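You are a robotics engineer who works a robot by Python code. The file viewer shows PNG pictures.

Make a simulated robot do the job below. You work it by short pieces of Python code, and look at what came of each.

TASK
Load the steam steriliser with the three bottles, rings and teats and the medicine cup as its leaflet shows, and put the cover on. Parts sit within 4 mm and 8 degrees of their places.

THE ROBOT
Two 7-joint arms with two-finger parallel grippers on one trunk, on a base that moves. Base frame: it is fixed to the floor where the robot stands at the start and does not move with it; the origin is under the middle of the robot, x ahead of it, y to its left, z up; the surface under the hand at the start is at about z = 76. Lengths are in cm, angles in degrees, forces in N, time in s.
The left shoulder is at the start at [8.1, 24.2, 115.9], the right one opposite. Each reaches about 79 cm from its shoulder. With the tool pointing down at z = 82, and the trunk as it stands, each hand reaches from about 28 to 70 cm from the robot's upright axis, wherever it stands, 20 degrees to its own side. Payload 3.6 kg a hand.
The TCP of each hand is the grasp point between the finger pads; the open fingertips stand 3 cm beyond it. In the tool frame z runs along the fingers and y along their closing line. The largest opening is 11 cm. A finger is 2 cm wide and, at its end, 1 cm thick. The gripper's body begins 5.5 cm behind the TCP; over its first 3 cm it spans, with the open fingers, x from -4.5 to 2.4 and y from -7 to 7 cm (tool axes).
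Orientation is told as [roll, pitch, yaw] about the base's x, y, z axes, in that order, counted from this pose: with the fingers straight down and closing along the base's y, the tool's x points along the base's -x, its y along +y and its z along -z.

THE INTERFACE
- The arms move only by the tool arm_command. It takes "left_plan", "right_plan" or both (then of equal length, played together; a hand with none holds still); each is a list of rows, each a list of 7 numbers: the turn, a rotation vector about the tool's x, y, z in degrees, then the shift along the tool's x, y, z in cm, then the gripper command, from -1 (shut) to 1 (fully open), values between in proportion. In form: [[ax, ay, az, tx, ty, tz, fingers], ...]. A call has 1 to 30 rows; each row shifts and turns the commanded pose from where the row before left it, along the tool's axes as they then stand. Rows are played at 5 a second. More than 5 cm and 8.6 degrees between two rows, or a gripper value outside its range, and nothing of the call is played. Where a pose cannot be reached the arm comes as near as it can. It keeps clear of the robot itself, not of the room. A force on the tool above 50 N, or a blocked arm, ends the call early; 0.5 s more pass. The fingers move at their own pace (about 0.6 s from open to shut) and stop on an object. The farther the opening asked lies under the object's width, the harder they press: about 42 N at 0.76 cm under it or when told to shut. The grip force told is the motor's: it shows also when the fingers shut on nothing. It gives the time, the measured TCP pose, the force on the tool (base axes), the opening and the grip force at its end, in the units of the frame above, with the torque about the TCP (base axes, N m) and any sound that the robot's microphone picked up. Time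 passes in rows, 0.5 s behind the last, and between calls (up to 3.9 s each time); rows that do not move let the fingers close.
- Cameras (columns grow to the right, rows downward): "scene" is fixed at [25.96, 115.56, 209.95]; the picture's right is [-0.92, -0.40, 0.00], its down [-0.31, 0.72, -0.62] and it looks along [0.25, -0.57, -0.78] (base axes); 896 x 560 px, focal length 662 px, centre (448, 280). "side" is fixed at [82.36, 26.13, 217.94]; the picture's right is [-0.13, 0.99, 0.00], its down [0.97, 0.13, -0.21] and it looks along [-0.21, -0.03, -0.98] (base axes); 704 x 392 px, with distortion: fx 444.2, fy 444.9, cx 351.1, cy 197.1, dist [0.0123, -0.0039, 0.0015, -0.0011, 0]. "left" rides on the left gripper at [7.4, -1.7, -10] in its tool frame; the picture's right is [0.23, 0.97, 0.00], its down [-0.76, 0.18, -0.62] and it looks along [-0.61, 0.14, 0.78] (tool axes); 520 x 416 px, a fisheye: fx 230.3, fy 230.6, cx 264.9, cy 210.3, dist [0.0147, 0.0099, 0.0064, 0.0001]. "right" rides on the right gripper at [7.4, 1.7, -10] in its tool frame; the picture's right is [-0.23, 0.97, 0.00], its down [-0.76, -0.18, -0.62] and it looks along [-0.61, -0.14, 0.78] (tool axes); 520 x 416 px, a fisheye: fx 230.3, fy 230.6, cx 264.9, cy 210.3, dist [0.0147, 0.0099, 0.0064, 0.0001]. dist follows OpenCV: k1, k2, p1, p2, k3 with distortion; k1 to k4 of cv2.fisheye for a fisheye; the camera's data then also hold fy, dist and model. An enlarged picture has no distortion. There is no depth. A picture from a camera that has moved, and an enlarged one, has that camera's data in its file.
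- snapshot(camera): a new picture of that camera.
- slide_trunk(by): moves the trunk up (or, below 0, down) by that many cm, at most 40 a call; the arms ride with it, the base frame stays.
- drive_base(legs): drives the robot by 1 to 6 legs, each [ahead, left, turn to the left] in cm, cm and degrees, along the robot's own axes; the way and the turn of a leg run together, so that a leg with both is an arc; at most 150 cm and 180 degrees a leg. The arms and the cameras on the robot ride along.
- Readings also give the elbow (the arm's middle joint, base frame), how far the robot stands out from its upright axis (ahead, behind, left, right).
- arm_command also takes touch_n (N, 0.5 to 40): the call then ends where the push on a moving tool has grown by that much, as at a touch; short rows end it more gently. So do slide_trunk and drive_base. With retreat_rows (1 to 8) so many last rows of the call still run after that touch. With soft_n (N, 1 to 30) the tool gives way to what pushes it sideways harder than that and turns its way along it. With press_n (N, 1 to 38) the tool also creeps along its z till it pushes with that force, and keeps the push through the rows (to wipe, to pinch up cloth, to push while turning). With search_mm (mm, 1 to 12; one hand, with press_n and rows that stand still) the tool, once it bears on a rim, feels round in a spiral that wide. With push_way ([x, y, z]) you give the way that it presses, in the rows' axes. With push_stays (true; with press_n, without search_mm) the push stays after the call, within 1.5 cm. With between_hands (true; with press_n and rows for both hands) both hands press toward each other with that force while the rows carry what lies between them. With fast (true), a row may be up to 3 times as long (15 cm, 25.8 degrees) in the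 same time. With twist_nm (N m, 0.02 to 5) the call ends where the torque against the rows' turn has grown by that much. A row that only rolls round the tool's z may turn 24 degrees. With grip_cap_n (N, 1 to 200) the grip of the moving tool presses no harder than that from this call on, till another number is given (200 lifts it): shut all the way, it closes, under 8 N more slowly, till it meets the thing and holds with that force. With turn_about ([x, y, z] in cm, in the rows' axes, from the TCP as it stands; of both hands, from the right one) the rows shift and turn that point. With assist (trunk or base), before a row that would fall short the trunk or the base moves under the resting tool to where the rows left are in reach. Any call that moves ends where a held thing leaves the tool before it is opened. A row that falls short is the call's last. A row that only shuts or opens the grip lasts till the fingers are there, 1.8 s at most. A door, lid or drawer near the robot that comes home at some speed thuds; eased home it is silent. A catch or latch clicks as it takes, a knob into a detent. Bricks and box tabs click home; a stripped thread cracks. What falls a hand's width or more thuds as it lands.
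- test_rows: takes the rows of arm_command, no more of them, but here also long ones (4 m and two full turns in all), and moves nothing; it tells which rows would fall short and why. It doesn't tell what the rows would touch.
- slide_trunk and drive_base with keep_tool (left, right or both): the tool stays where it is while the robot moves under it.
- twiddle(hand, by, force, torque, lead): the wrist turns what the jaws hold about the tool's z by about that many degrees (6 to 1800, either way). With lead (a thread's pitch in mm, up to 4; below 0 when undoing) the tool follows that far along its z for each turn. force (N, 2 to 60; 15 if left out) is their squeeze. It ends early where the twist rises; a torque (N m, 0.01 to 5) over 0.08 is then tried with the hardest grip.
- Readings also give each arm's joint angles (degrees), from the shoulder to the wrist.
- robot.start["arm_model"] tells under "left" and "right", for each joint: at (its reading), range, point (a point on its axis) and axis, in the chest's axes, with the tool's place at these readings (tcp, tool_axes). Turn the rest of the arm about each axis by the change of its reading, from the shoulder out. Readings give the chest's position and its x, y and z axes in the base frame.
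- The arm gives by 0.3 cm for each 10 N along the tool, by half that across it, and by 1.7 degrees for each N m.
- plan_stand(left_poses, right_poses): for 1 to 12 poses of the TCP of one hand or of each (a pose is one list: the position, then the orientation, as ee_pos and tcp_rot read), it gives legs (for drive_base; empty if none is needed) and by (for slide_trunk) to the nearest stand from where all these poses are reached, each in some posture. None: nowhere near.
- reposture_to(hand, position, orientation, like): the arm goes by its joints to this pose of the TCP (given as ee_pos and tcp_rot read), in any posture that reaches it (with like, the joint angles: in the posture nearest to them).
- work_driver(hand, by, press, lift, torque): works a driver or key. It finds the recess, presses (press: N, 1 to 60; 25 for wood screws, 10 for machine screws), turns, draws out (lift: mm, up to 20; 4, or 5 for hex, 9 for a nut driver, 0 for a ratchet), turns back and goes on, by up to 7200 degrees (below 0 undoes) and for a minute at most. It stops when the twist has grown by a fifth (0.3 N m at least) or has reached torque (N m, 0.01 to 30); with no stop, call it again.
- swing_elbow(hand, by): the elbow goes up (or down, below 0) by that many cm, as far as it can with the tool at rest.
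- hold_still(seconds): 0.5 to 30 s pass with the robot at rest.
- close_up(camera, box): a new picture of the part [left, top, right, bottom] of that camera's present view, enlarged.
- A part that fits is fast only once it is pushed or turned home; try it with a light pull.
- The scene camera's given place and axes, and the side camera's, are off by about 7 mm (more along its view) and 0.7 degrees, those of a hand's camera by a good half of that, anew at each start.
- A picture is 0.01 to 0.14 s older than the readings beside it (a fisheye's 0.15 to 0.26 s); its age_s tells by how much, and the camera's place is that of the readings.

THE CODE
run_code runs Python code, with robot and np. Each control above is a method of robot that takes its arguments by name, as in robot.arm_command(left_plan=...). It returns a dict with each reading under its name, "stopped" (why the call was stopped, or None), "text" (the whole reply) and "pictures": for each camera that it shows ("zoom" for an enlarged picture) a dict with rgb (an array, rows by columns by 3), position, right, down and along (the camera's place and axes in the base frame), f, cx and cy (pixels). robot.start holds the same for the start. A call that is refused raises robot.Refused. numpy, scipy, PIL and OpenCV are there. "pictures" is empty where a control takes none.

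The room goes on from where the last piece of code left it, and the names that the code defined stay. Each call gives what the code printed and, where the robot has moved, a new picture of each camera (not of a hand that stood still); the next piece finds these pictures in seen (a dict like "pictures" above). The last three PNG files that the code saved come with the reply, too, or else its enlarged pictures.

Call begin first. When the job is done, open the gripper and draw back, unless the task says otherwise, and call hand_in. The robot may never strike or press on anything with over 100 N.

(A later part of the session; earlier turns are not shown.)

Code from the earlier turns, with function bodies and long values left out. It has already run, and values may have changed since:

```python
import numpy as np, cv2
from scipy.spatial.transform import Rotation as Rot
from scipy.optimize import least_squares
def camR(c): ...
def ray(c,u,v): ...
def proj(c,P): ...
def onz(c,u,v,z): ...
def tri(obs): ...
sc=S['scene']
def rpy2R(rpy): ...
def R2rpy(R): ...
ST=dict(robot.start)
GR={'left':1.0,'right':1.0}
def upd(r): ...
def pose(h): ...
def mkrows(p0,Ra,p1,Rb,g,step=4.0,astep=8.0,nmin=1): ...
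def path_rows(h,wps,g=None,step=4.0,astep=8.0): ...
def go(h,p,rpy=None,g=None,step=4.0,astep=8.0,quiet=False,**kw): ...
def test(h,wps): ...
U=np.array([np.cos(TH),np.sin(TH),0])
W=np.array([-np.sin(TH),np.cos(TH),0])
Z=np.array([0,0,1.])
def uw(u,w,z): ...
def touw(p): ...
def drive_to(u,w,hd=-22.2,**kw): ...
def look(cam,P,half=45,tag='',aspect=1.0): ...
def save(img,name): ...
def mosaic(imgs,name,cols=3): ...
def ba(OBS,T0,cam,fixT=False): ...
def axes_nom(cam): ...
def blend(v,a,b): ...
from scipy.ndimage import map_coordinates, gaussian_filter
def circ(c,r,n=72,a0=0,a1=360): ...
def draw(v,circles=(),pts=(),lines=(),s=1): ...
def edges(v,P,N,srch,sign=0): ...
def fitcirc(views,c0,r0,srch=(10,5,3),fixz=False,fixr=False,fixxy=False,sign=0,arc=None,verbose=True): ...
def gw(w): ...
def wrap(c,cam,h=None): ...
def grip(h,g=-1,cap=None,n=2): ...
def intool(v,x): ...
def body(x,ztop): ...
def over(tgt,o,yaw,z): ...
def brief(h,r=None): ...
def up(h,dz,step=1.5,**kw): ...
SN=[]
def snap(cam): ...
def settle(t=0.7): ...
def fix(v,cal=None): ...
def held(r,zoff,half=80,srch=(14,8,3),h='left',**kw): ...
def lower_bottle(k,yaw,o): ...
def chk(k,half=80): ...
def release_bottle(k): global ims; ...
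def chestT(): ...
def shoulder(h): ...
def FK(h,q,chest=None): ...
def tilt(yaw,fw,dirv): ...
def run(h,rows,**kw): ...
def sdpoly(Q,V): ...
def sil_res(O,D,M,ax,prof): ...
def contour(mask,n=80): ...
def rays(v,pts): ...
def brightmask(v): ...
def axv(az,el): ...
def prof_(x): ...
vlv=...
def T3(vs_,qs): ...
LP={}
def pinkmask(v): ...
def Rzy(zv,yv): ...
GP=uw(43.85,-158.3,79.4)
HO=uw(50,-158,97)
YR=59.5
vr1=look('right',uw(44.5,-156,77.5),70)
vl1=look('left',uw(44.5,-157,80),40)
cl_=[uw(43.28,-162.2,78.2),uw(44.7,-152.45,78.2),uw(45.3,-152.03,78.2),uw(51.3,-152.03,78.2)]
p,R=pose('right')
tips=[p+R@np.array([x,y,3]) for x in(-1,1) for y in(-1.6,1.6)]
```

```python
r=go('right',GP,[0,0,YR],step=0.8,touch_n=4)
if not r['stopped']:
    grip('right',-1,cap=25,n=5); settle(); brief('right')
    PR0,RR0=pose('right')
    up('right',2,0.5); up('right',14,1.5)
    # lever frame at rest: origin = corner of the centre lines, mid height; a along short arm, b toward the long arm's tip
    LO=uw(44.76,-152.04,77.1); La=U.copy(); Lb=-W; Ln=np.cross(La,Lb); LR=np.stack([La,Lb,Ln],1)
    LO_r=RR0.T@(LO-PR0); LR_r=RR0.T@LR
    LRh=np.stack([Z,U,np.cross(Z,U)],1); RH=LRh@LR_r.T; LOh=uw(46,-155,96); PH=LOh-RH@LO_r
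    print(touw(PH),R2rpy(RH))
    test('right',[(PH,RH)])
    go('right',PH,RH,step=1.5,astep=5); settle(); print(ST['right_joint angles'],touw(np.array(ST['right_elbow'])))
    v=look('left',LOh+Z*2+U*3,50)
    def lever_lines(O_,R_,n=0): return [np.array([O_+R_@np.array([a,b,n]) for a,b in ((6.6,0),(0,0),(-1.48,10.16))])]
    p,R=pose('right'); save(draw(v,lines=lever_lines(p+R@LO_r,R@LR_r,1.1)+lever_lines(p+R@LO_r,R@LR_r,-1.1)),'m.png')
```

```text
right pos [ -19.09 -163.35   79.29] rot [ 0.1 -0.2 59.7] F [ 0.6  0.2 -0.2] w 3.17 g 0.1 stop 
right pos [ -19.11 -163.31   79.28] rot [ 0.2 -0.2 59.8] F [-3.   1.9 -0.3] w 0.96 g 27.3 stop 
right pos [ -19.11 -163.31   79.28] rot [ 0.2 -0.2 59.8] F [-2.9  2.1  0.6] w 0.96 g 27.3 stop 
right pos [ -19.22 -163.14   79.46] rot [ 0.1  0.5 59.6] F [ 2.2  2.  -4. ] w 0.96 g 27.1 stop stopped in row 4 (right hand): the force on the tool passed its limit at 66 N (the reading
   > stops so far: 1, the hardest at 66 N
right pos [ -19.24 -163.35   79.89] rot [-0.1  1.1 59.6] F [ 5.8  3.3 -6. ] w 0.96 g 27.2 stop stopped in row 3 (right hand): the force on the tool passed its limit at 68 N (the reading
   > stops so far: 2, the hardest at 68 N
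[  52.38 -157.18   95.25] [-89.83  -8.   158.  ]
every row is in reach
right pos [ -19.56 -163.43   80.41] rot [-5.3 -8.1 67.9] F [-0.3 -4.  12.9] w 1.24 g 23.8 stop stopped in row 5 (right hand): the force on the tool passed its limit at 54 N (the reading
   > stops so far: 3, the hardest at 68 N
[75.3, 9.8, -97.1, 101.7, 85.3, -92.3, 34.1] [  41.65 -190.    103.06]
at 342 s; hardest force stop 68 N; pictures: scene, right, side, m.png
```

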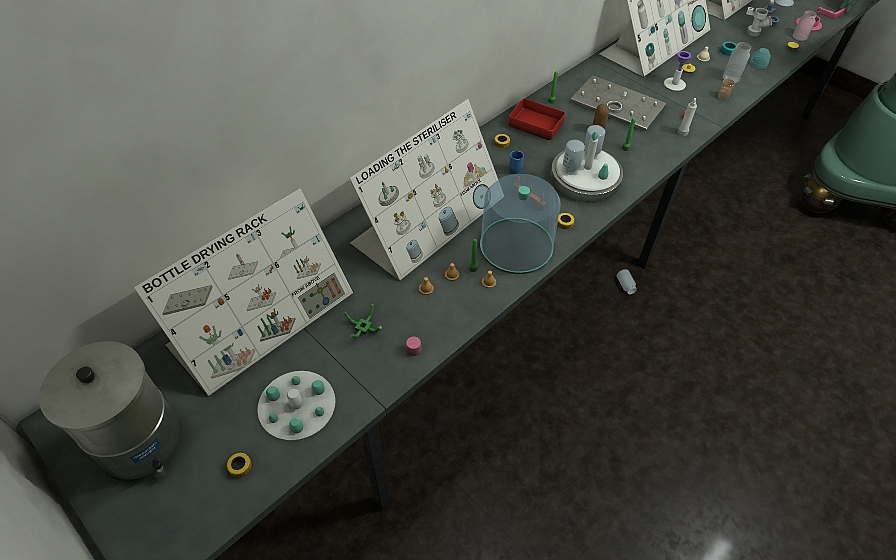

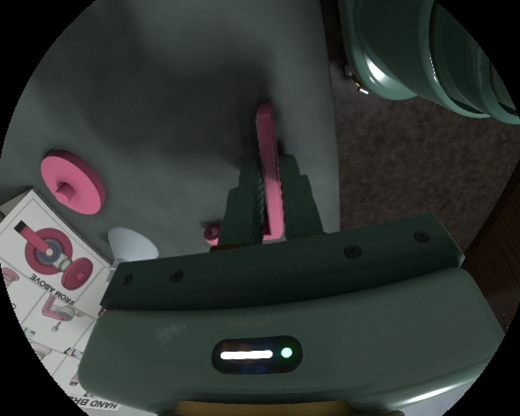

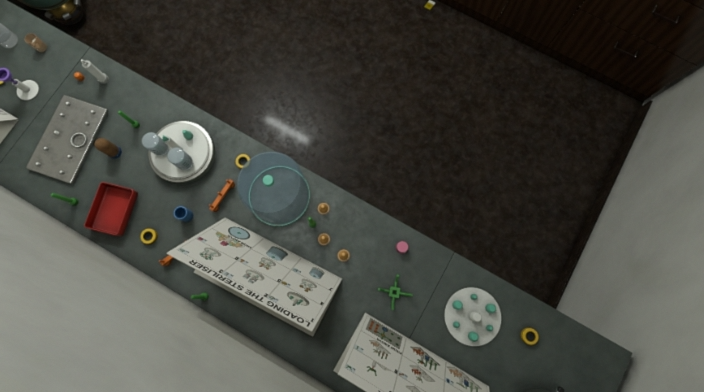

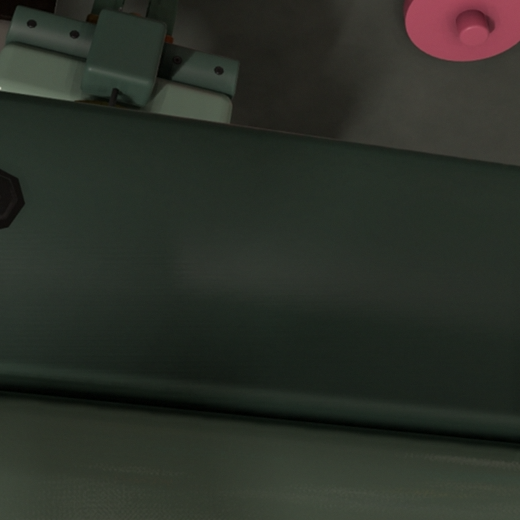

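```python
class Halt(Exception): pass
def run(h,rows,**kw):
    r=None; ok=kw.pop('ok',False)
    for i in range(0,len(rows),30):
        r=upd(robot.arm_command(**{h+'_plan':rows[i:i+30]},**kw))
        GR[h]=rows[min(i+29,len(rows)-1)][6]
        if 'out of reach' in r['text'] and not r['stopped']: r['stopped']='short'; ST['stopped']='short'
        if r['stopped']:
            if ok or ('as much as was asked' in r['stopped'] and 'touch_n' in kw): break
            brief(h,r); raise Halt(r['stopped'])
    return r
grip('right',gw(3.6),n=3); settle(); brief('right')
up('right',5,0.7,touch_n=6); 
go('right',GP+Z*24,[0,0,59],step=2.5,touch_n=8); settle()
v=look('left',uw(44.5,-157,78),30); save(draw(v,lines=[np.array(cl_)]),'m.png')
```

```text
right pos [ -19.53 -163.36   80.22] rot [-5.2 -7.8 67.5] F [ 0.8 -0.1  0.1] w 3.63 g 0.1 stop 
   > stops so far: 3, the hardest at 68 N
right pos [ -19.53 -163.37   80.22] rot [-5.2 -7.8 67.5] F [-0.1  0.1 -0.2] w 3.63 g 0.1 stop 
right pos [ -19.57 -163.4    85.12] rot [-5.6 -7.5 68.4] F [-1.1 -0.3 -0.1] w 3.63 g 0.1 stop 
   > stops so far: 3, the hardest at 68 N
right pos [ -19.37 -163.18  103.59] rot [-0.1 -0.5 58.9] F [0.9 0.7 0.1] w 3.63 g 0.0 stop 
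   > stops so far: 3, the hardest at 68 N
at 355 s; pictures: scene, right, side, m.png
```

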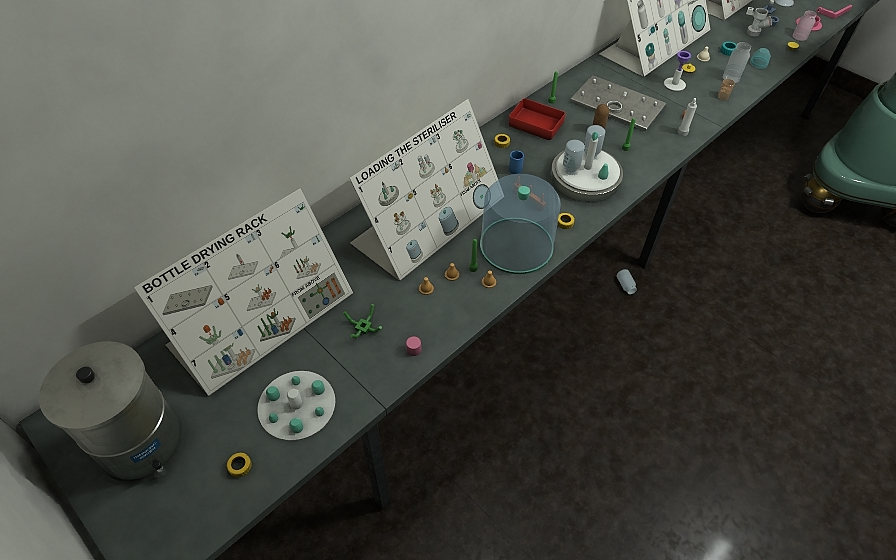

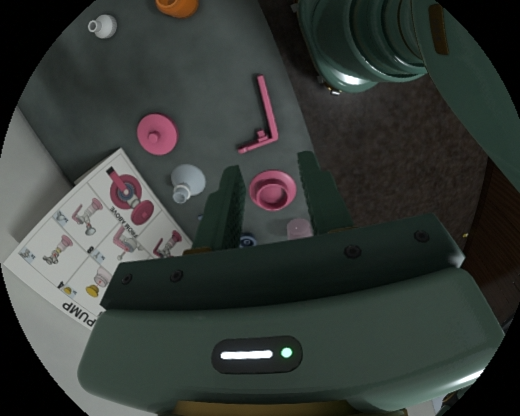

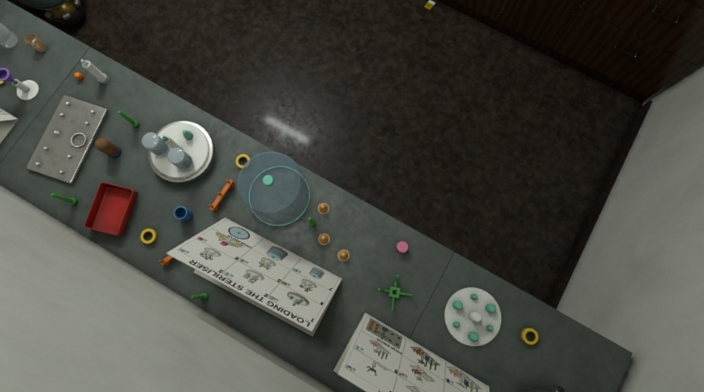

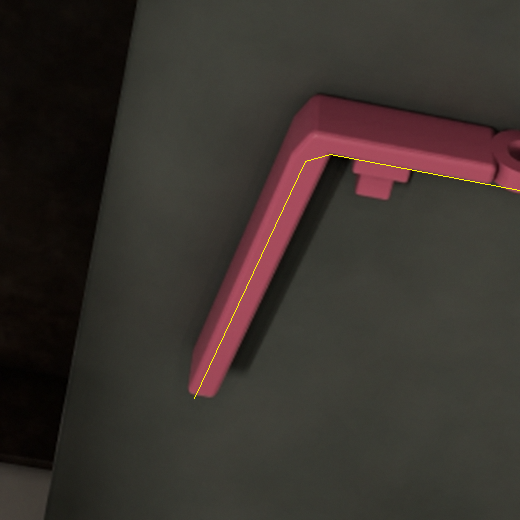

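```python
def brief(h,r=None):
    print(h,'pos',np.array(ST[h+'_ee_pos']),'rot',np.array(ST[h+'_tcp_rot']),'F',np.array(ST[h+'_ft_force']),'w',ST[h+'_width'],'g',ST[h+'_gripper_force'],'stop',(ST.get('stopped') or '')[:90])
    if r is not None:
        for l in r['text'].split('\n'):
            if not any(l.startswith(k) for k in ('t:','left_','right_','trunk travel','robot x','stands out','chest','at ','left joints allow','right joints allow','stopped in row','stops so far: 3,')): print('   >',l)
go('right',shoulder('right')+U*28+W*0-Z*4,[0,0,-22],g=1,step=4,astep=7)
go('left',uw(42,-140,110),[0,0,-22],step=4)
drive_to(3,-110); drive_to(3,-54); settle()
PG=np.array([37.82,-51.62,82.]); vpg=[]
for p,y in (((50,-33,100),-22),((52,-36,98),-112),((48,-36,98),30)):
    go('left',uw(*p),[0,0,y],step=3); settle(); vpg.append(look('left',PG,45))
mosaic([a['rgb'] for a in vpg],'m.png')
```

```text
right pos [ -32.39 -189.23  112.36] rot [ -0.1  -0.1 -21.7] F [ 0.5 -0.5 -0.6] w 10.98 g 0.1 stop 
left pos [ -14.07 -145.4   109.92] rot [ -0.1  -0.3 -21.9] F [0.8 0.1 0.3] w 8.51 g 0.1 stop 
base [   2.98 -110.72] -22.1 None
base [  3.52 -53.88] -22.7 None
left pos [ 33.89 -49.6  100.3 ] rot [  0.    0.2 -22.2] F [ 0.4 -0.5 -0.9] w 8.51 g 0.1 stop 
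left pos [ 34.42 -53.02  97.78] rot [  -0.1   -0.1 -111.9] F [-0.4  0.2 -0.4] w 8.51 g 0.0 stop 
left pos [ 30.9  -51.35  98.06] rot [ 0.2 -0.2 29.8] F [-0.2  0.5 -0.4] w 8.51 g 0.1 stop
at 379 s; pictures: scene, right, left, side, m.png
```

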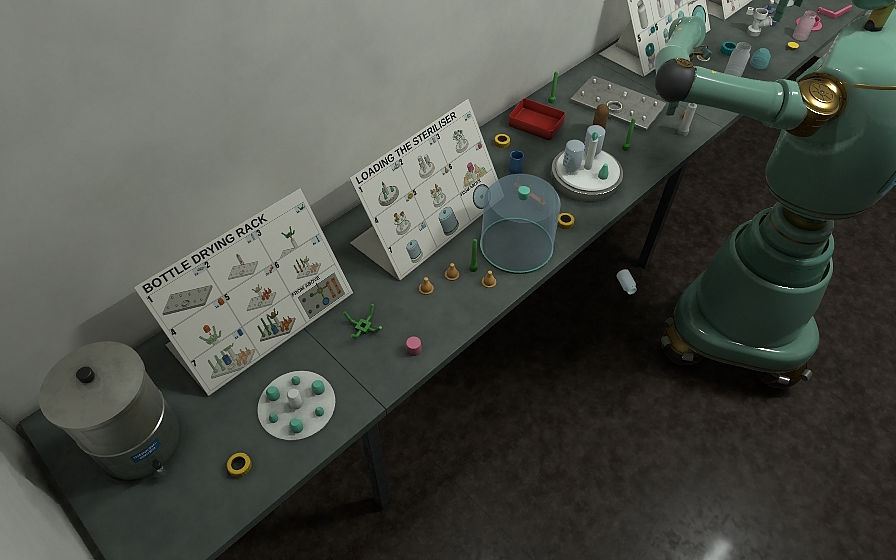

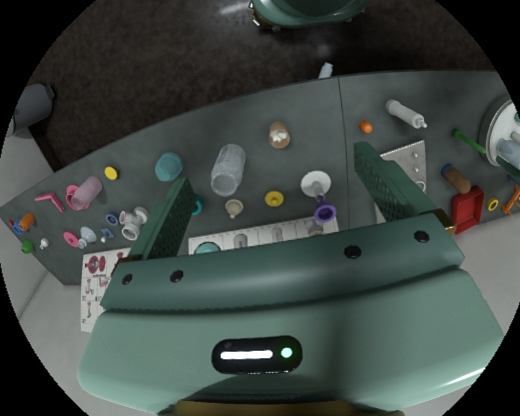

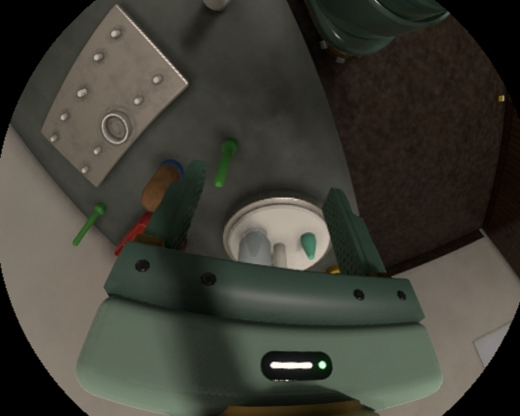

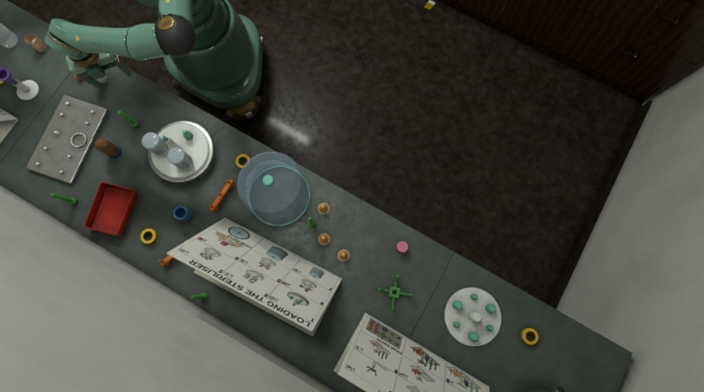

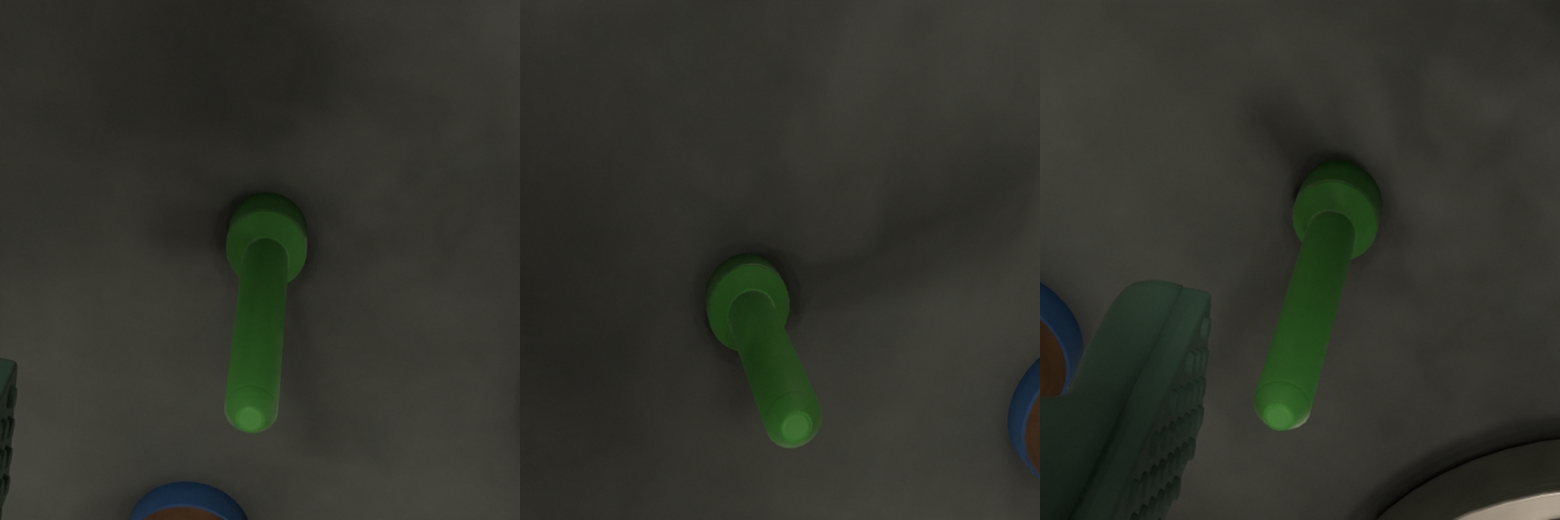

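```python
pt,e=T3(vpg,[(250,419),(795,427),(1277,416)]); print(pt,touw(pt),e)
def greenmask(v):
    a=gaussian_filter(v['rgb'].astype(float),(0.7,0.7,0)); return (a[...,1]>1.3*a[...,0])&(a[...,1]>1.7*a[...,2])
OD=[rays(v,contour(greenmask(v),100)) for v in vpg]; O=np.vstack([a for a,b in OD]); D=np.vstack([b for a,b in OD])
def pprof(x): return [(0,x[0]),(x[1],x[0]),(x[1]+0.8,x[2]),(x[3]-0.6,x[2]),(x[3],0.25)]
sol=least_squares(lambda x:sil_res(O,D,np.array([x[0],x[1],76.0]),Z,pprof(x[2:])),[*pt[:2],1.1,1.5,0.55,pt[2]-76],loss='soft_l1',f_scale=0.05,diff_step=1e-3)
print(sol.x,np.abs(sol.fun).mean()); PPROF=pprof(sol.x[2:]); PG0=np.array([*sol.x[:2],76.0]); PL=sol.x[5]
ANG=57; RP=tilt(-22.2,ANG,U); print(RP.T@(-Z))
gp=PG0+Z*(PL-1.35)-RP[:,2]*2.15; print(touw(gp))
test('left',[(gp-RP[:,2]*6+Z*8,RP),(gp-RP[:,2]*3,RP),(gp,RP),(gp+Z*15,RP)])
go('left',gp-RP[:,2]*6+Z*8,RP,g=gw(3.2),step=2.5,astep=6); print(ST['left_joint angles'],touw(np.array(ST['left_elbow'])))
go('left',gp-RP[:,2]*3,RP,step=1.5,touch_n=5); settle()
v=look('left',PG0+Z*7,75); save(draw(v,[(PG0,PPROF[0][1]),(PG0+Z*(PL-0.6),PPROF[2][1])]),'m.png')
```

```text
[ 37.86 -52.01  87.42] [ 54.7  -33.85  87.42] [0.07, 0.04, 0.04]
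[ 37.88 -51.99   1.11   1.57   0.59  11.45] 0.026596347228399285
[0.84 0.   0.54]
[ 52.91 -33.83  87.27]
left hand would fall short: row 1 (row 1: joint 4 at its end (1 is at the shoulder); short by 0.7 cm and 17.0 degrees; another posture of the arm reaches the last pose; with assist the robot looks for a place from which the rows are in reach)
left pos [ 31.57 -50.11  98.16] rot [ -6.5 -43.7  -5.3] F [-0.2 -0.2 -0.1] w 4.58 g 0.4 stop short
   > left hand out of reach, approached as far as the arm can: row 11 (row 11: joint 4 at its end (1 is at the shoulder); short by 0.2 cm and 5.0 degrees)
Traceback (most recent call last):
  File "code55", line 12, in <module>
    go('left',gp-RP[:,2]*6+Z*8,RP,g=gw(3.2),step=2.5,astep=6); print(ST['left_joint angles'],touw(np.array(ST['left_elbow'])))
    ~~^^^^^^^^^^^^^^^^^^^^^^^^^^^^^^^^^^^^^^^^^^^^^^^^^^^^^^^
  File "code8", line 38, in go
    r=run(h,path_rows(h,[(p,rpy)],g,step,astep),**kw)
  File "code53", line 11, in run
    brief(h,r); raise Halt(r['stopped'])
                ^^^^^^^^^^^^^^^^^^^^^^^^
Halt: short
at 382 s; pictures: scene, left, side
```

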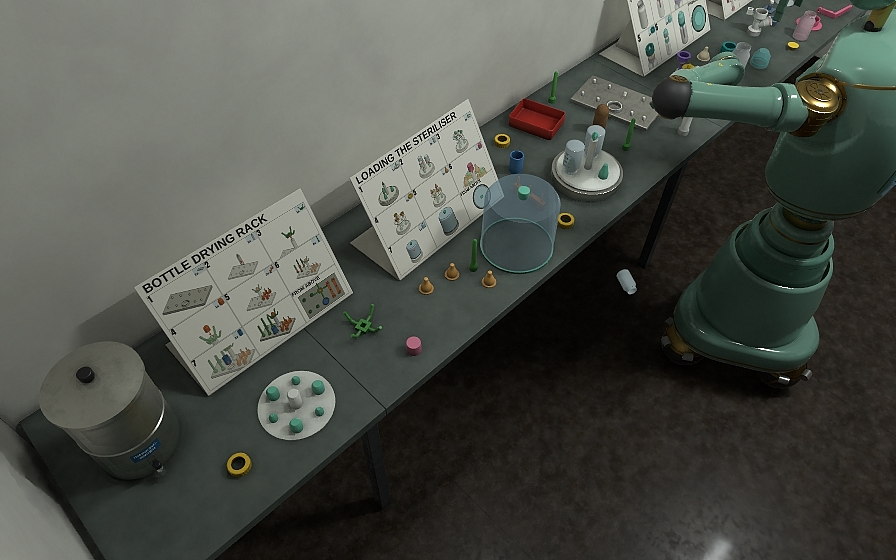

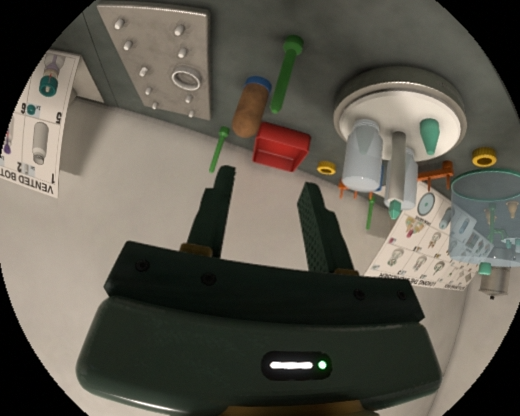

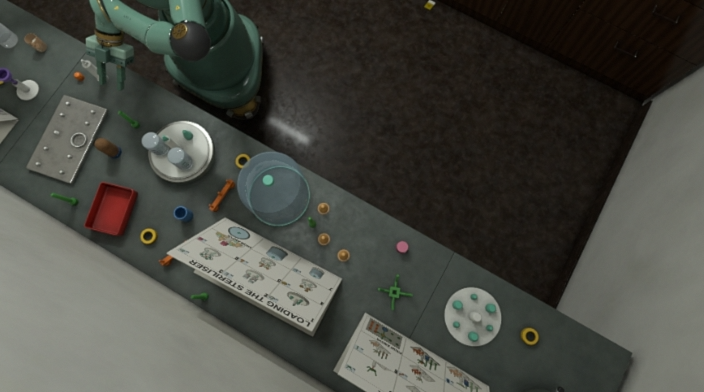

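```python
def test(h,wps):
    rows=path_rows(h,wps,step=400,astep=179)
    r=robot.test_rows(**{h+'_plan':rows}); print(r['text']); return 'every row is in reach' in r['text']
drive_to(-12,-52); settle()
if test('left',[(gp-RP[:,2]*6+Z*8,RP),(gp-RP[:,2]*3,RP),(gp,RP),(gp+Z*15,RP)]):
    go('left',gp-RP[:,2]*6+Z*8,RP,g=gw(3.2),step=2.5,astep=6); print(ST['left_joint angles'],touw(np.array(ST['left_elbow'])))
    go('left',gp-RP[:,2]*3,RP,step=1.5,touch_n=5); settle()
    v=look('left',PG0+Z*7,75); save(draw(v,[(PG0,PPROF[0][1]),(PG0+Z*(PL-0.6),PPROF[2][1])]),'m.png')
```

```text
base [-12.06 -52.34] -22.6 None
every row is in reach
left pos [ 31.36 -49.28  98.53] rot [  0.4 -57.1 -22.4] F [0.3 0.3 0.9] w 3.24 g 0.0 stop 
[103.7, 44.0, -109.6, 115.4, 47.1, -78.4, 116.6] [ 20.34  -8.31 117.08]
left pos [ 33.97 -50.49  88.72] rot [  0.1 -57.  -22.3] F [ 0.5 -1.3  0.3] w 3.24 g 0.0 stop
at 391 s; pictures: scene, right, left, side, m.png
```

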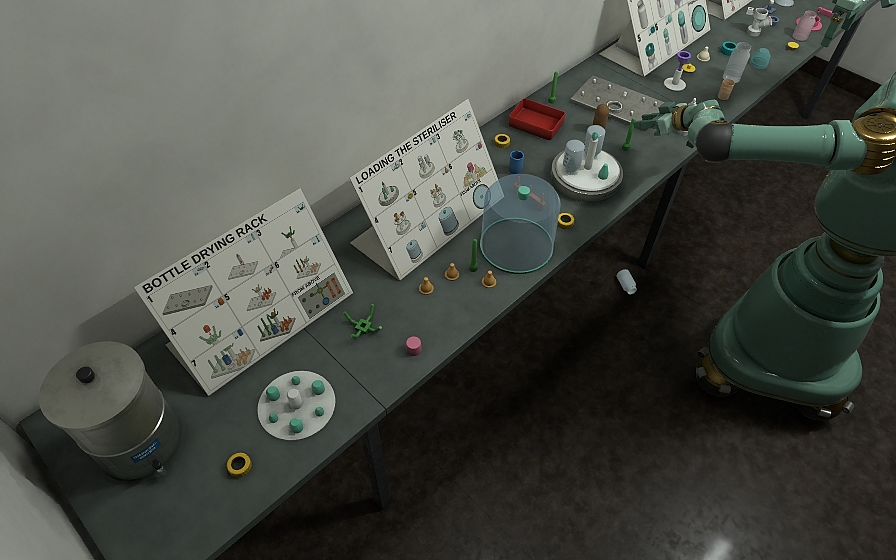

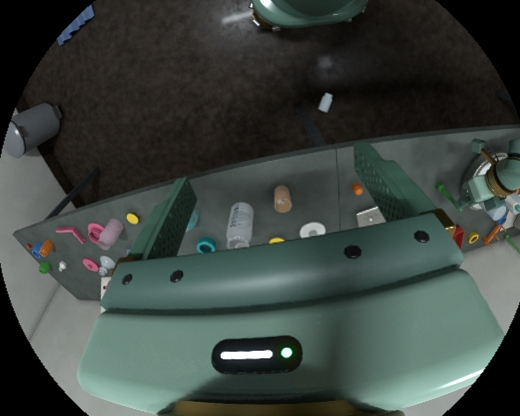

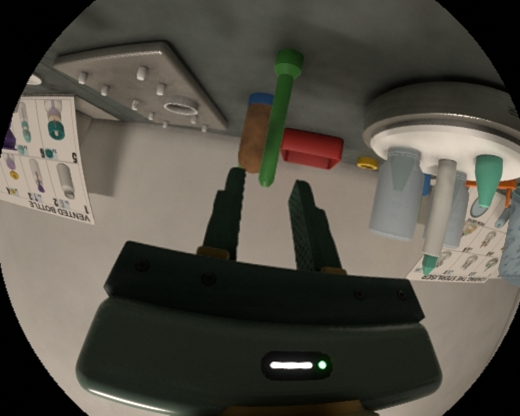

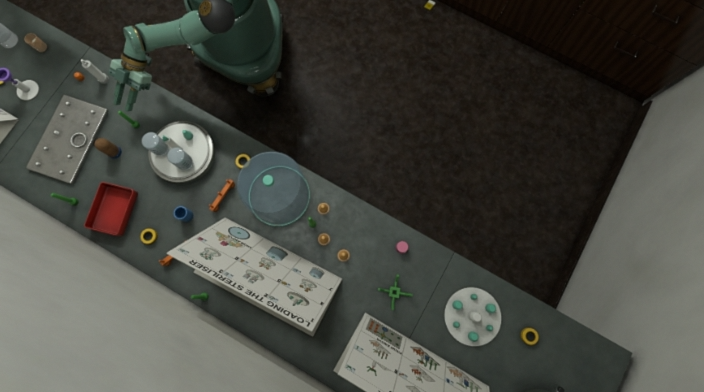

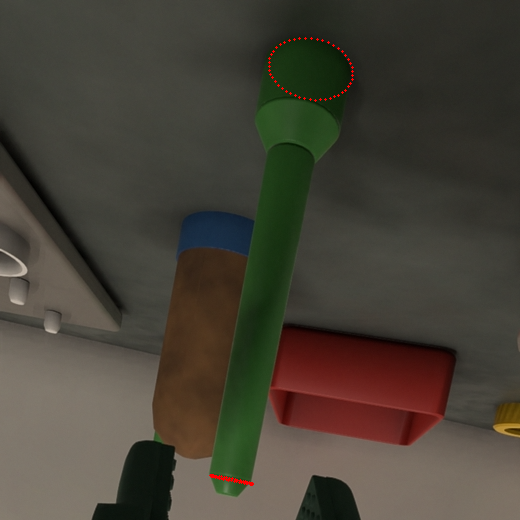

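```python
r=go('left',gp,RP,step=0.6,touch_n=3)
if not r['stopped']:
    grip('left',-1,cap=4,n=6); settle(); brief('left'); PGP,PGR=pose('left')
    v0=look('left',PG0+Z*5,80)
    r=up('left',0.6,0.06,touch_n=2); settle(); brief('left')
    v=look('left',PG0+Z*5,80); mosaic([draw(a,[(PG0,PPROF[0][1])]) for a in (v0,v)],'m.png')
```

```text
left pos [ 36.35 -51.26  87.52] rot [  0.1 -57.  -22.3] F [-0.5  0.4 -0.4] w 3.24 g 0.1 stop 
left pos [ 36.31 -51.24  87.5 ] rot [ -0.3 -57.2 -21.8] F [ 0.5  0.9 -0.2] w 1.15 g 4.4 stop 
left pos [ 36.31 -51.24  87.5 ] rot [ -0.3 -57.2 -21.8] F [-0.3 -0.6  1.1] w 1.15 g 4.5 stop 
left pos [ 36.3  -51.27  88.05] rot [ -0.4 -57.2 -21.8] F [-0.2 -0.2  0. ] w 1.15 g 4.6 stop 
left pos [ 36.3  -51.27  88.05] rot [ -0.4 -57.2 -21.8] F [ 0.2 -0.8 -0.6] w 1.15 g 4.6 stop
at 399 s; pictures: scene, left, side, m.png
```

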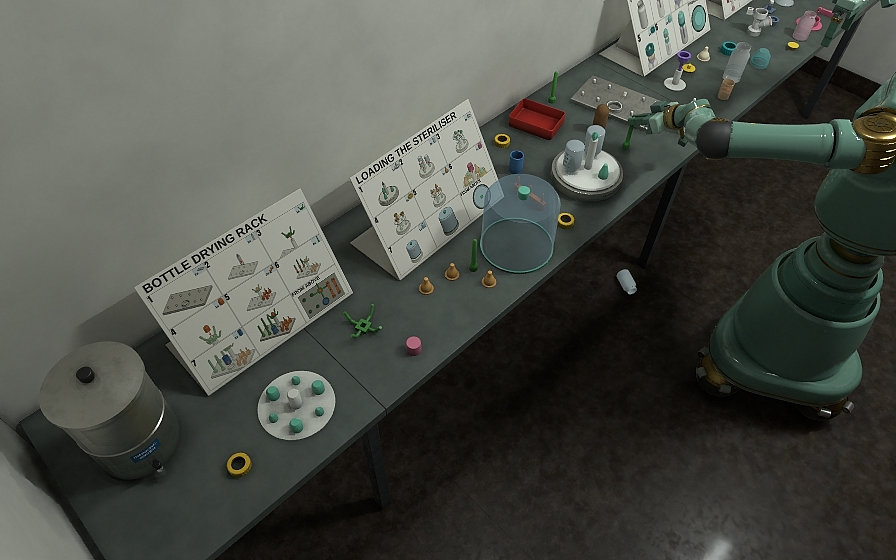

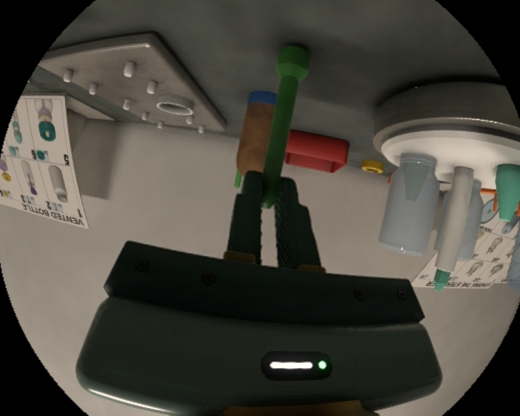

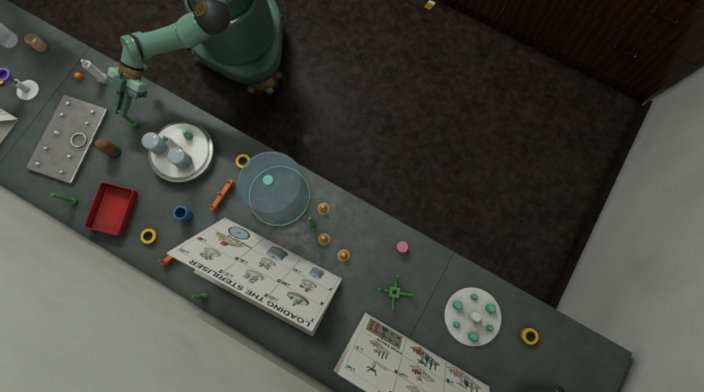

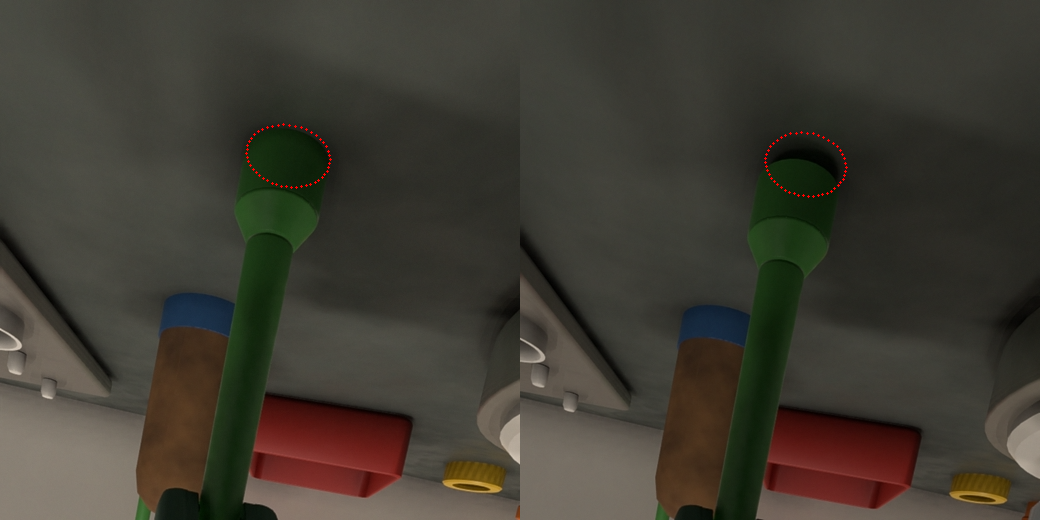

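```python
grip('left',-1,cap=22,n=4); settle(); brief('left')
Bt0=PGR.T@(PG0-PGP); dt0=PGR.T@(-Z); print(Bt0,dt0)
def pegpose(x0=None,half=85):
    settle(0.6); p,R=pose('left'); v=look('left',p+R@(Bt0-dt0*4.5),half); v['rel']=True
    m=greenmask(v); c=fix(v)
    # keep only what lies near the expected peg
    keep=np.zeros(m.shape,np.uint8); q=proj(c,[p+R@(Bt0+dt0*0.5),p+R@(Bt0-dt0*8.0)]).astype(int); cv2.line(keep,tuple(map(int,q[0])),tuple(map(int,q[1])),1,150)
    pts=contour(m&(keep>0),140); qe=proj(c,p+R@(Bt0-dt0*7.6))[0]; dd=(q[0]-q[1])/np.linalg.norm(q[0]-q[1]); pts=pts[(pts-qe)@dd>0]
    O,D=rays(v,pts); piv=Bt0-dt0*10.1
    def mod(x):
        d=Rot.from_rotvec(np.radians([0,x[0],0])).as_matrix()@dt0; d=d+np.array([0,np.radians(x[1]),0]); d/=np.linalg.norm(d)
        return piv+np.array([0,x[3],0])+d*(10.1+x[2]),d
    def res(x):
        B,d=mod(x); return np.r_[sil_res(O,D,p+R@B,-(R@d),PPROF),0.01*x[0],0.02*x[1],0.1*x[2],0.2*x[3]]
    s=least_squares(res,[0.1,0.1,0.01,0.01],loss='soft_l1',f_scale=0.04,diff_step=None,x_scale=[5,5,1,1]); B,d=mod(s.x)
    print('peg',s.x,'B',B,'d',d,'err',np.abs(s.fun).mean().round(3)); return v,B,d
v1,Bt,dt=pegpose()
p,R=pose('left'); go('left',p+Z*12,None,step=1.5)
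go('left',uw(46,-34,104),tilt(-22.2,0.01,U),step=1.5,astep=4)
v2,Bt,dt=pegpose()
mosaic([draw(a,lines=[np.array([a['tp']+a['tR']@Bt,a['tp']+a['tR']@(Bt-dt*10)])]) for a in (v1,v2)],'m.png')
```

```text
left pos [ 36.25 -51.26  88.03] rot [ -0.4 -57.1 -21.7] F [0.2 0.2 0.1] w 1.07 g 19.5 stop 
left pos [ 36.25 -51.27  88.02] rot [ -0.4 -57.1 -21.7] F [ 0.5 -0.4 -1. ] w 1.07 g 19.2 stop 
[ 8.73 -0.08  7.69] [0.84 0.   0.54]
peg [-0.36 -0.16  0.1   0.07] B [ 8.78 -0.04  7.8 ] d [0.84 0.   0.55] err 0.026
left pos [ 36.47 -51.42  99.97] rot [ -0.4 -57.1 -21.7] F [-0.5 -1.4 -1. ] w 1.07 g 19.2 stop 
left pos [ 29.76 -48.67 104.  ] rot [  0.    0.4 -22.6] F [-0.1  0.   0.4] w 1.07 g 19.8 stop 
peg [-0.13 -0.26 -0.05  0.07] B [ 8.67 -0.05  7.68] d [ 0.84 -0.    0.54] err 0.023
at 408 s; pictures: scene, left, side, m.png
```

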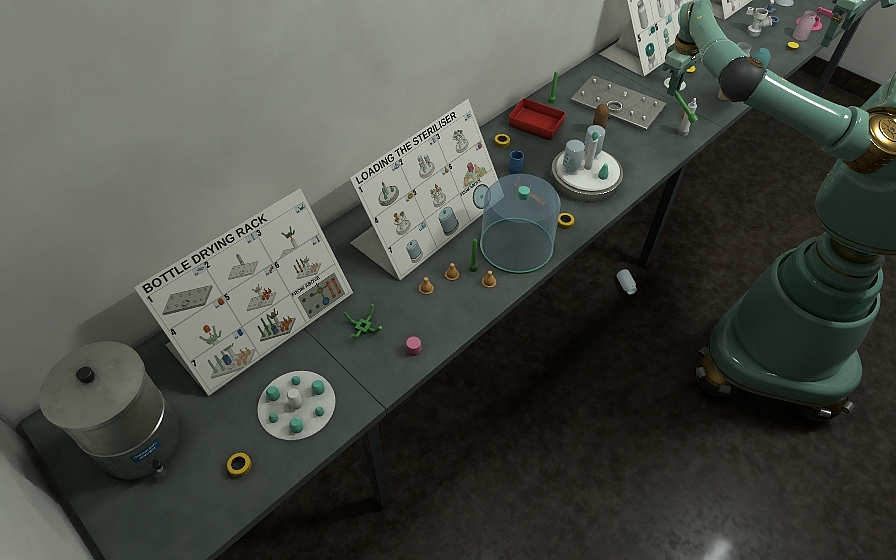

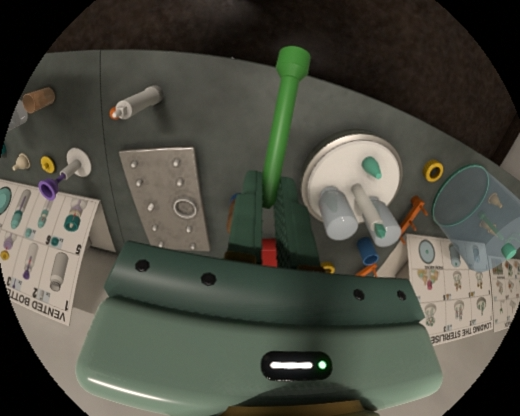

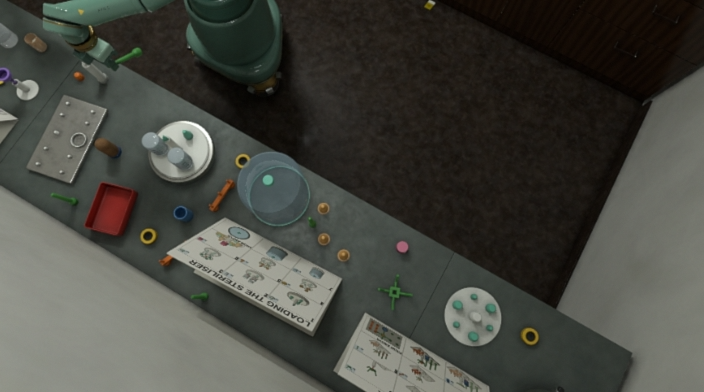

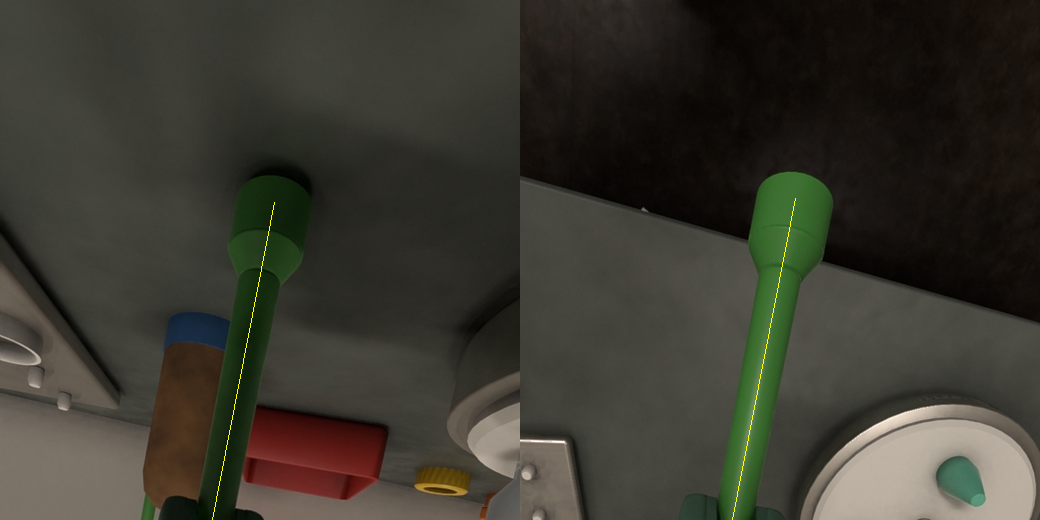

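```python
drive_to(-32,-45,touch_n=10); settle()
sl=shoulder('left'); sr=shoulder('right')
wl=[(sl+U*38-Z*14,[0,0,-22]),(sl+U*34-Z*32,[0,0,-112]),(sl+U*28-Z*52,[0,0,-202])]
wr=[(sr+U*34-W*6-Z*22,[0,0,-22]),(sr+U*22-W*8-Z*52,[0,0,-22])]
if test('left',wl) and test('right',wr):
    r=run('left',path_rows('left',wl,step=2.5,astep=5)); brief('left',r)
    r=run('right',path_rows('right',wr,step=4,astep=7)); brief('right',r)
    r=upd(robot.slide_trunk(by=-30)); print(r['stopped'],ST['chest position'],ST['trunk travel left (down, up)']); brief('left',r); brief('right')
    print(ST['left_joint angles'],ST['stands out'])
```

```text
base [-32.44 -44.99] -22.0 None
every row is in reach
every row is in reach
left pos [ -4.71 -20.49  64.32] rot [ -0.3  -0.1 158. ] F [ 0.1  0.2 -0.2] w 1.07 g 19.6 stop 
right pos [-31.2  -70.18  64.47] rot [  0.   0. -22.] F [-0.9  1.   0. ] w 10.98 g 0.1 stop 
None [-29.71, -36.28, 88.77] [0.0, 76.3]
left pos [ -4.48 -20.54  36.19] rot [ -0.2  -0.2 158. ] F [-0.6  0.  -0.4] w 1.07 g 19.5 stop 
   > right hand out of reach, approached as far as the arm can: row 1
right pos [-31.07 -70.4   36.54] rot [  0.   0. -22.] F [ 0.   0.  -0.7] w 10.98 g 0.1 stop 
[63.2, 54.9, -97.8, 117.4, 50.2, -74.7, -78.1] [46.1, 29.5, 54.7, 59.4]
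at 430 s; pictures: scene, right, left, side
```

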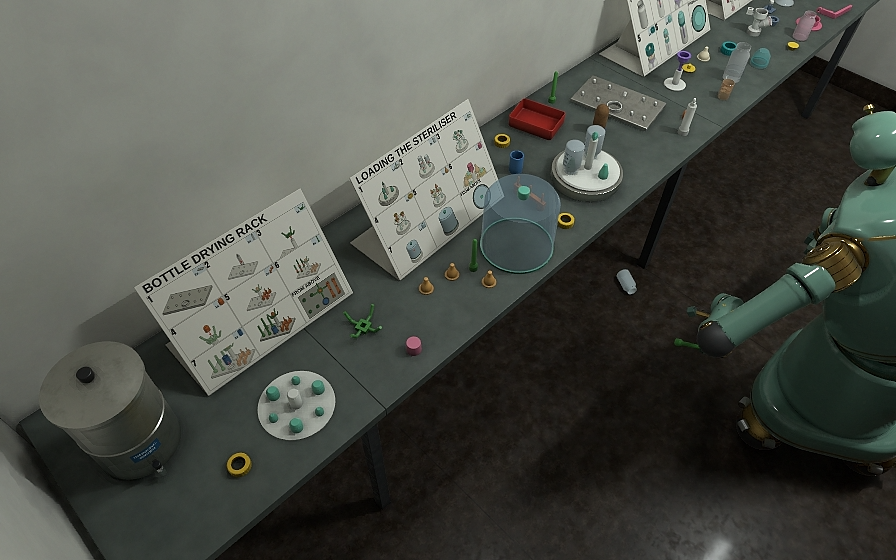

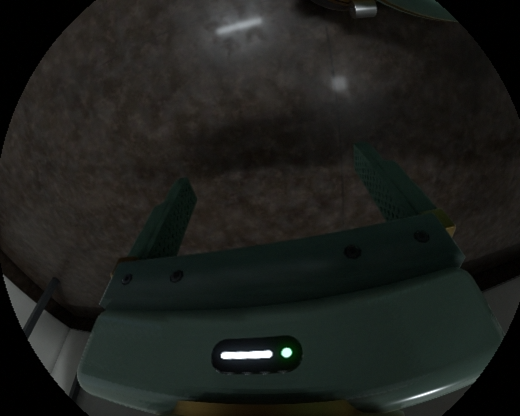

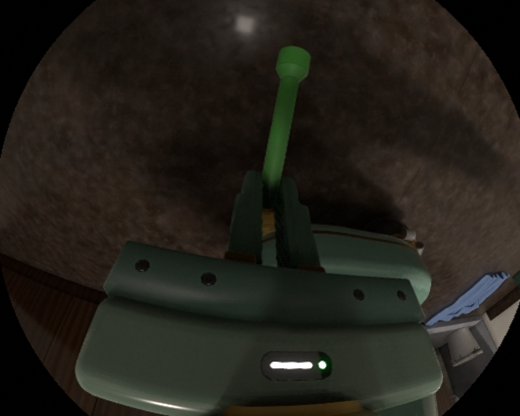

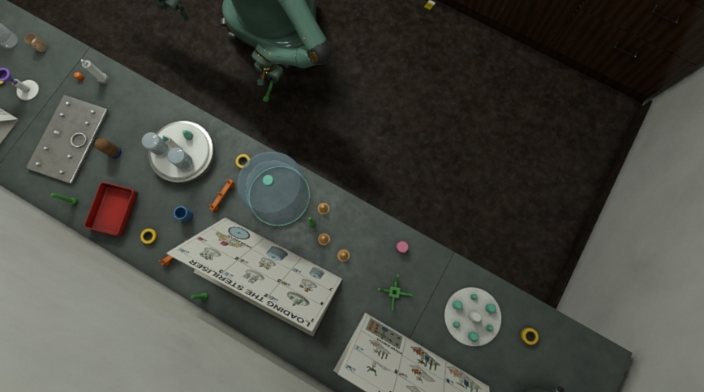

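```python
vf=wrap(seen['left'],'left')
vv=[s_ for s_ in SN if s_['cam']=='left' and abs(s_['tp'][2]-104)<0.3 and abs(s_['tp'][0]-29.76)<0.3][-1]
print('edge',[touw(onz(fix(vv),*q,76))[:2] for q in ((102,50),(230,58),(380,97))])
drive_to(-25,-40,hd=-51,touch_n=10); settle()
def frame():
    h=np.radians(ST['robot x, y, heading'][2]); return np.array([np.cos(h),np.sin(h),0]),np.array([-np.sin(h),np.cos(h),0])
def rodpose(M,A,s,z,phi,lat=0):
    az=np.degrees(np.arctan2(A[1],A[0])); a0=np.degrees(np.arctan2(dt[2],dt[0])); th=a0-phi
    R=tilt(az+180,th,A); F=np.array([M[0],M[1],0])+A*s+np.cross(Z,A)*lat+Z*z; return F-R@Bt,R
def lip(beta): b=np.radians(beta); return np.array([9.4-9.4*np.cos(b)+4.3*np.sin(b),9.4*np.sin(b)+4.3*np.cos(b)])
def onlip(beta,d,phi):
    f=np.radians(phi); q=lip(beta)-0.59*np.array([np.sin(f),np.cos(f)])+d*np.array([np.cos(f),-np.sin(f)]); return q[0],q[1],phi
Fw,Lf=frame(); sl=shoulder('left'); Mv=sl+Fw*15+Lf*1
KEY=[(-1.5,6,30),(-1.5,2.25,30),(2.4,2.25,30),onlip(13,3.2,30),onlip(20,7.8,30),onlip(21,7.8,19),onlip(28,7.8,15)]
for k in KEY:
    p,R=rodpose(Mv,Fw,*k); print(np.round(k,1),'tcp ahead of shoulder',((p-sl)@Fw).round(1),'z',p[2].round(1),'wrist dist',np.linalg.norm(p-R[:,2]*19-sl).round(1))
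test('left',[rodpose(Mv,Fw,4,14,30)]+[rodpose(Mv,Fw,*k) for k in KEY])
r=go('left',*rodpose(Mv,Fw,4,14,30),step=2,astep=4,touch_n=8)
r=go('left',*rodpose(Mv,Fw,2,7,30),step=1,astep=4,touch_n=8)
e=np.array(ST['left_elbow'])-sl; print('elbow',e@Fw,e@Lf,e[2],ST['left_joint angles'])
sr=shoulder('right'); tgt=np.array([Mv[0],Mv[1],3]); pr=sr+Fw*17+Lf*2; pr[2]=27
dv=tgt-pr; dv/=np.linalg.norm(dv); ang=np.degrees(np.arccos(-dv[2])); hv=dv*[1,1,0]; hv/=np.linalg.norm(hv)
RV=tilt(np.degrees(np.arctan2(hv[1],hv[0])),35,hv)
if test('right',[(pr,RV)]): go('right',pr,RV,step=3,astep=6)
settle()
```

```text
edge [array([ 39.39, -63.99]), array([ 39.22, -41.02]), array([ 38.39, -15.27])]
base [-23.77 -41.74] -50.5 None
[-1.5  6.  30. ] tcp ahead of shoulder 4.4 z 13.2 wrist dist 55.8
[-1.5  2.2 30. ] tcp ahead of shoulder 4.4 z 9.5 wrist dist 59.5
[ 2.4  2.2 30. ] tcp ahead of shoulder 8.3 z 9.5 wrist dist 59.9
[ 3.7  4.2 30. ] tcp ahead of shoulder 9.6 z 11.4 wrist dist 58.1
[ 8.5  2.8 30. ] tcp ahead of shoulder 14.4 z 10.1 wrist dist 60.4
[ 9.3  4.3 19. ] tcp ahead of shoulder 14.1 z 9.7 wrist dist 60.5
[10.5  5.6 15. ] tcp ahead of shoulder 14.9 z 10.3 wrist dist 60.2
every row is in reach
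left pos [  0.87 -37.27  21.14] rot [  0.    2.9 129.3] F [ 0.6  0.  -0.8] w 1.07 g 19.4 stop 
left pos [ -0.96 -35.69  14.25] rot [  0.    2.9 129.3] F [ 0.2 -0.1  0. ] w 1.07 g 19.5 stop 
elbow 5.538964755381485 12.823876233662727 -28.183875 [42.8, 28.9, -100.0, 59.3, 17.0, -34.5, -79.4]
every row is in reach
right pos [-31.64 -72.5   27.02] rot [  0.  -35.2  41.7] F [ 0.4 -0.3 -0.3] w 10.98 g 0.1 stop
at 450 s; pictures: scene, right, left, side
```

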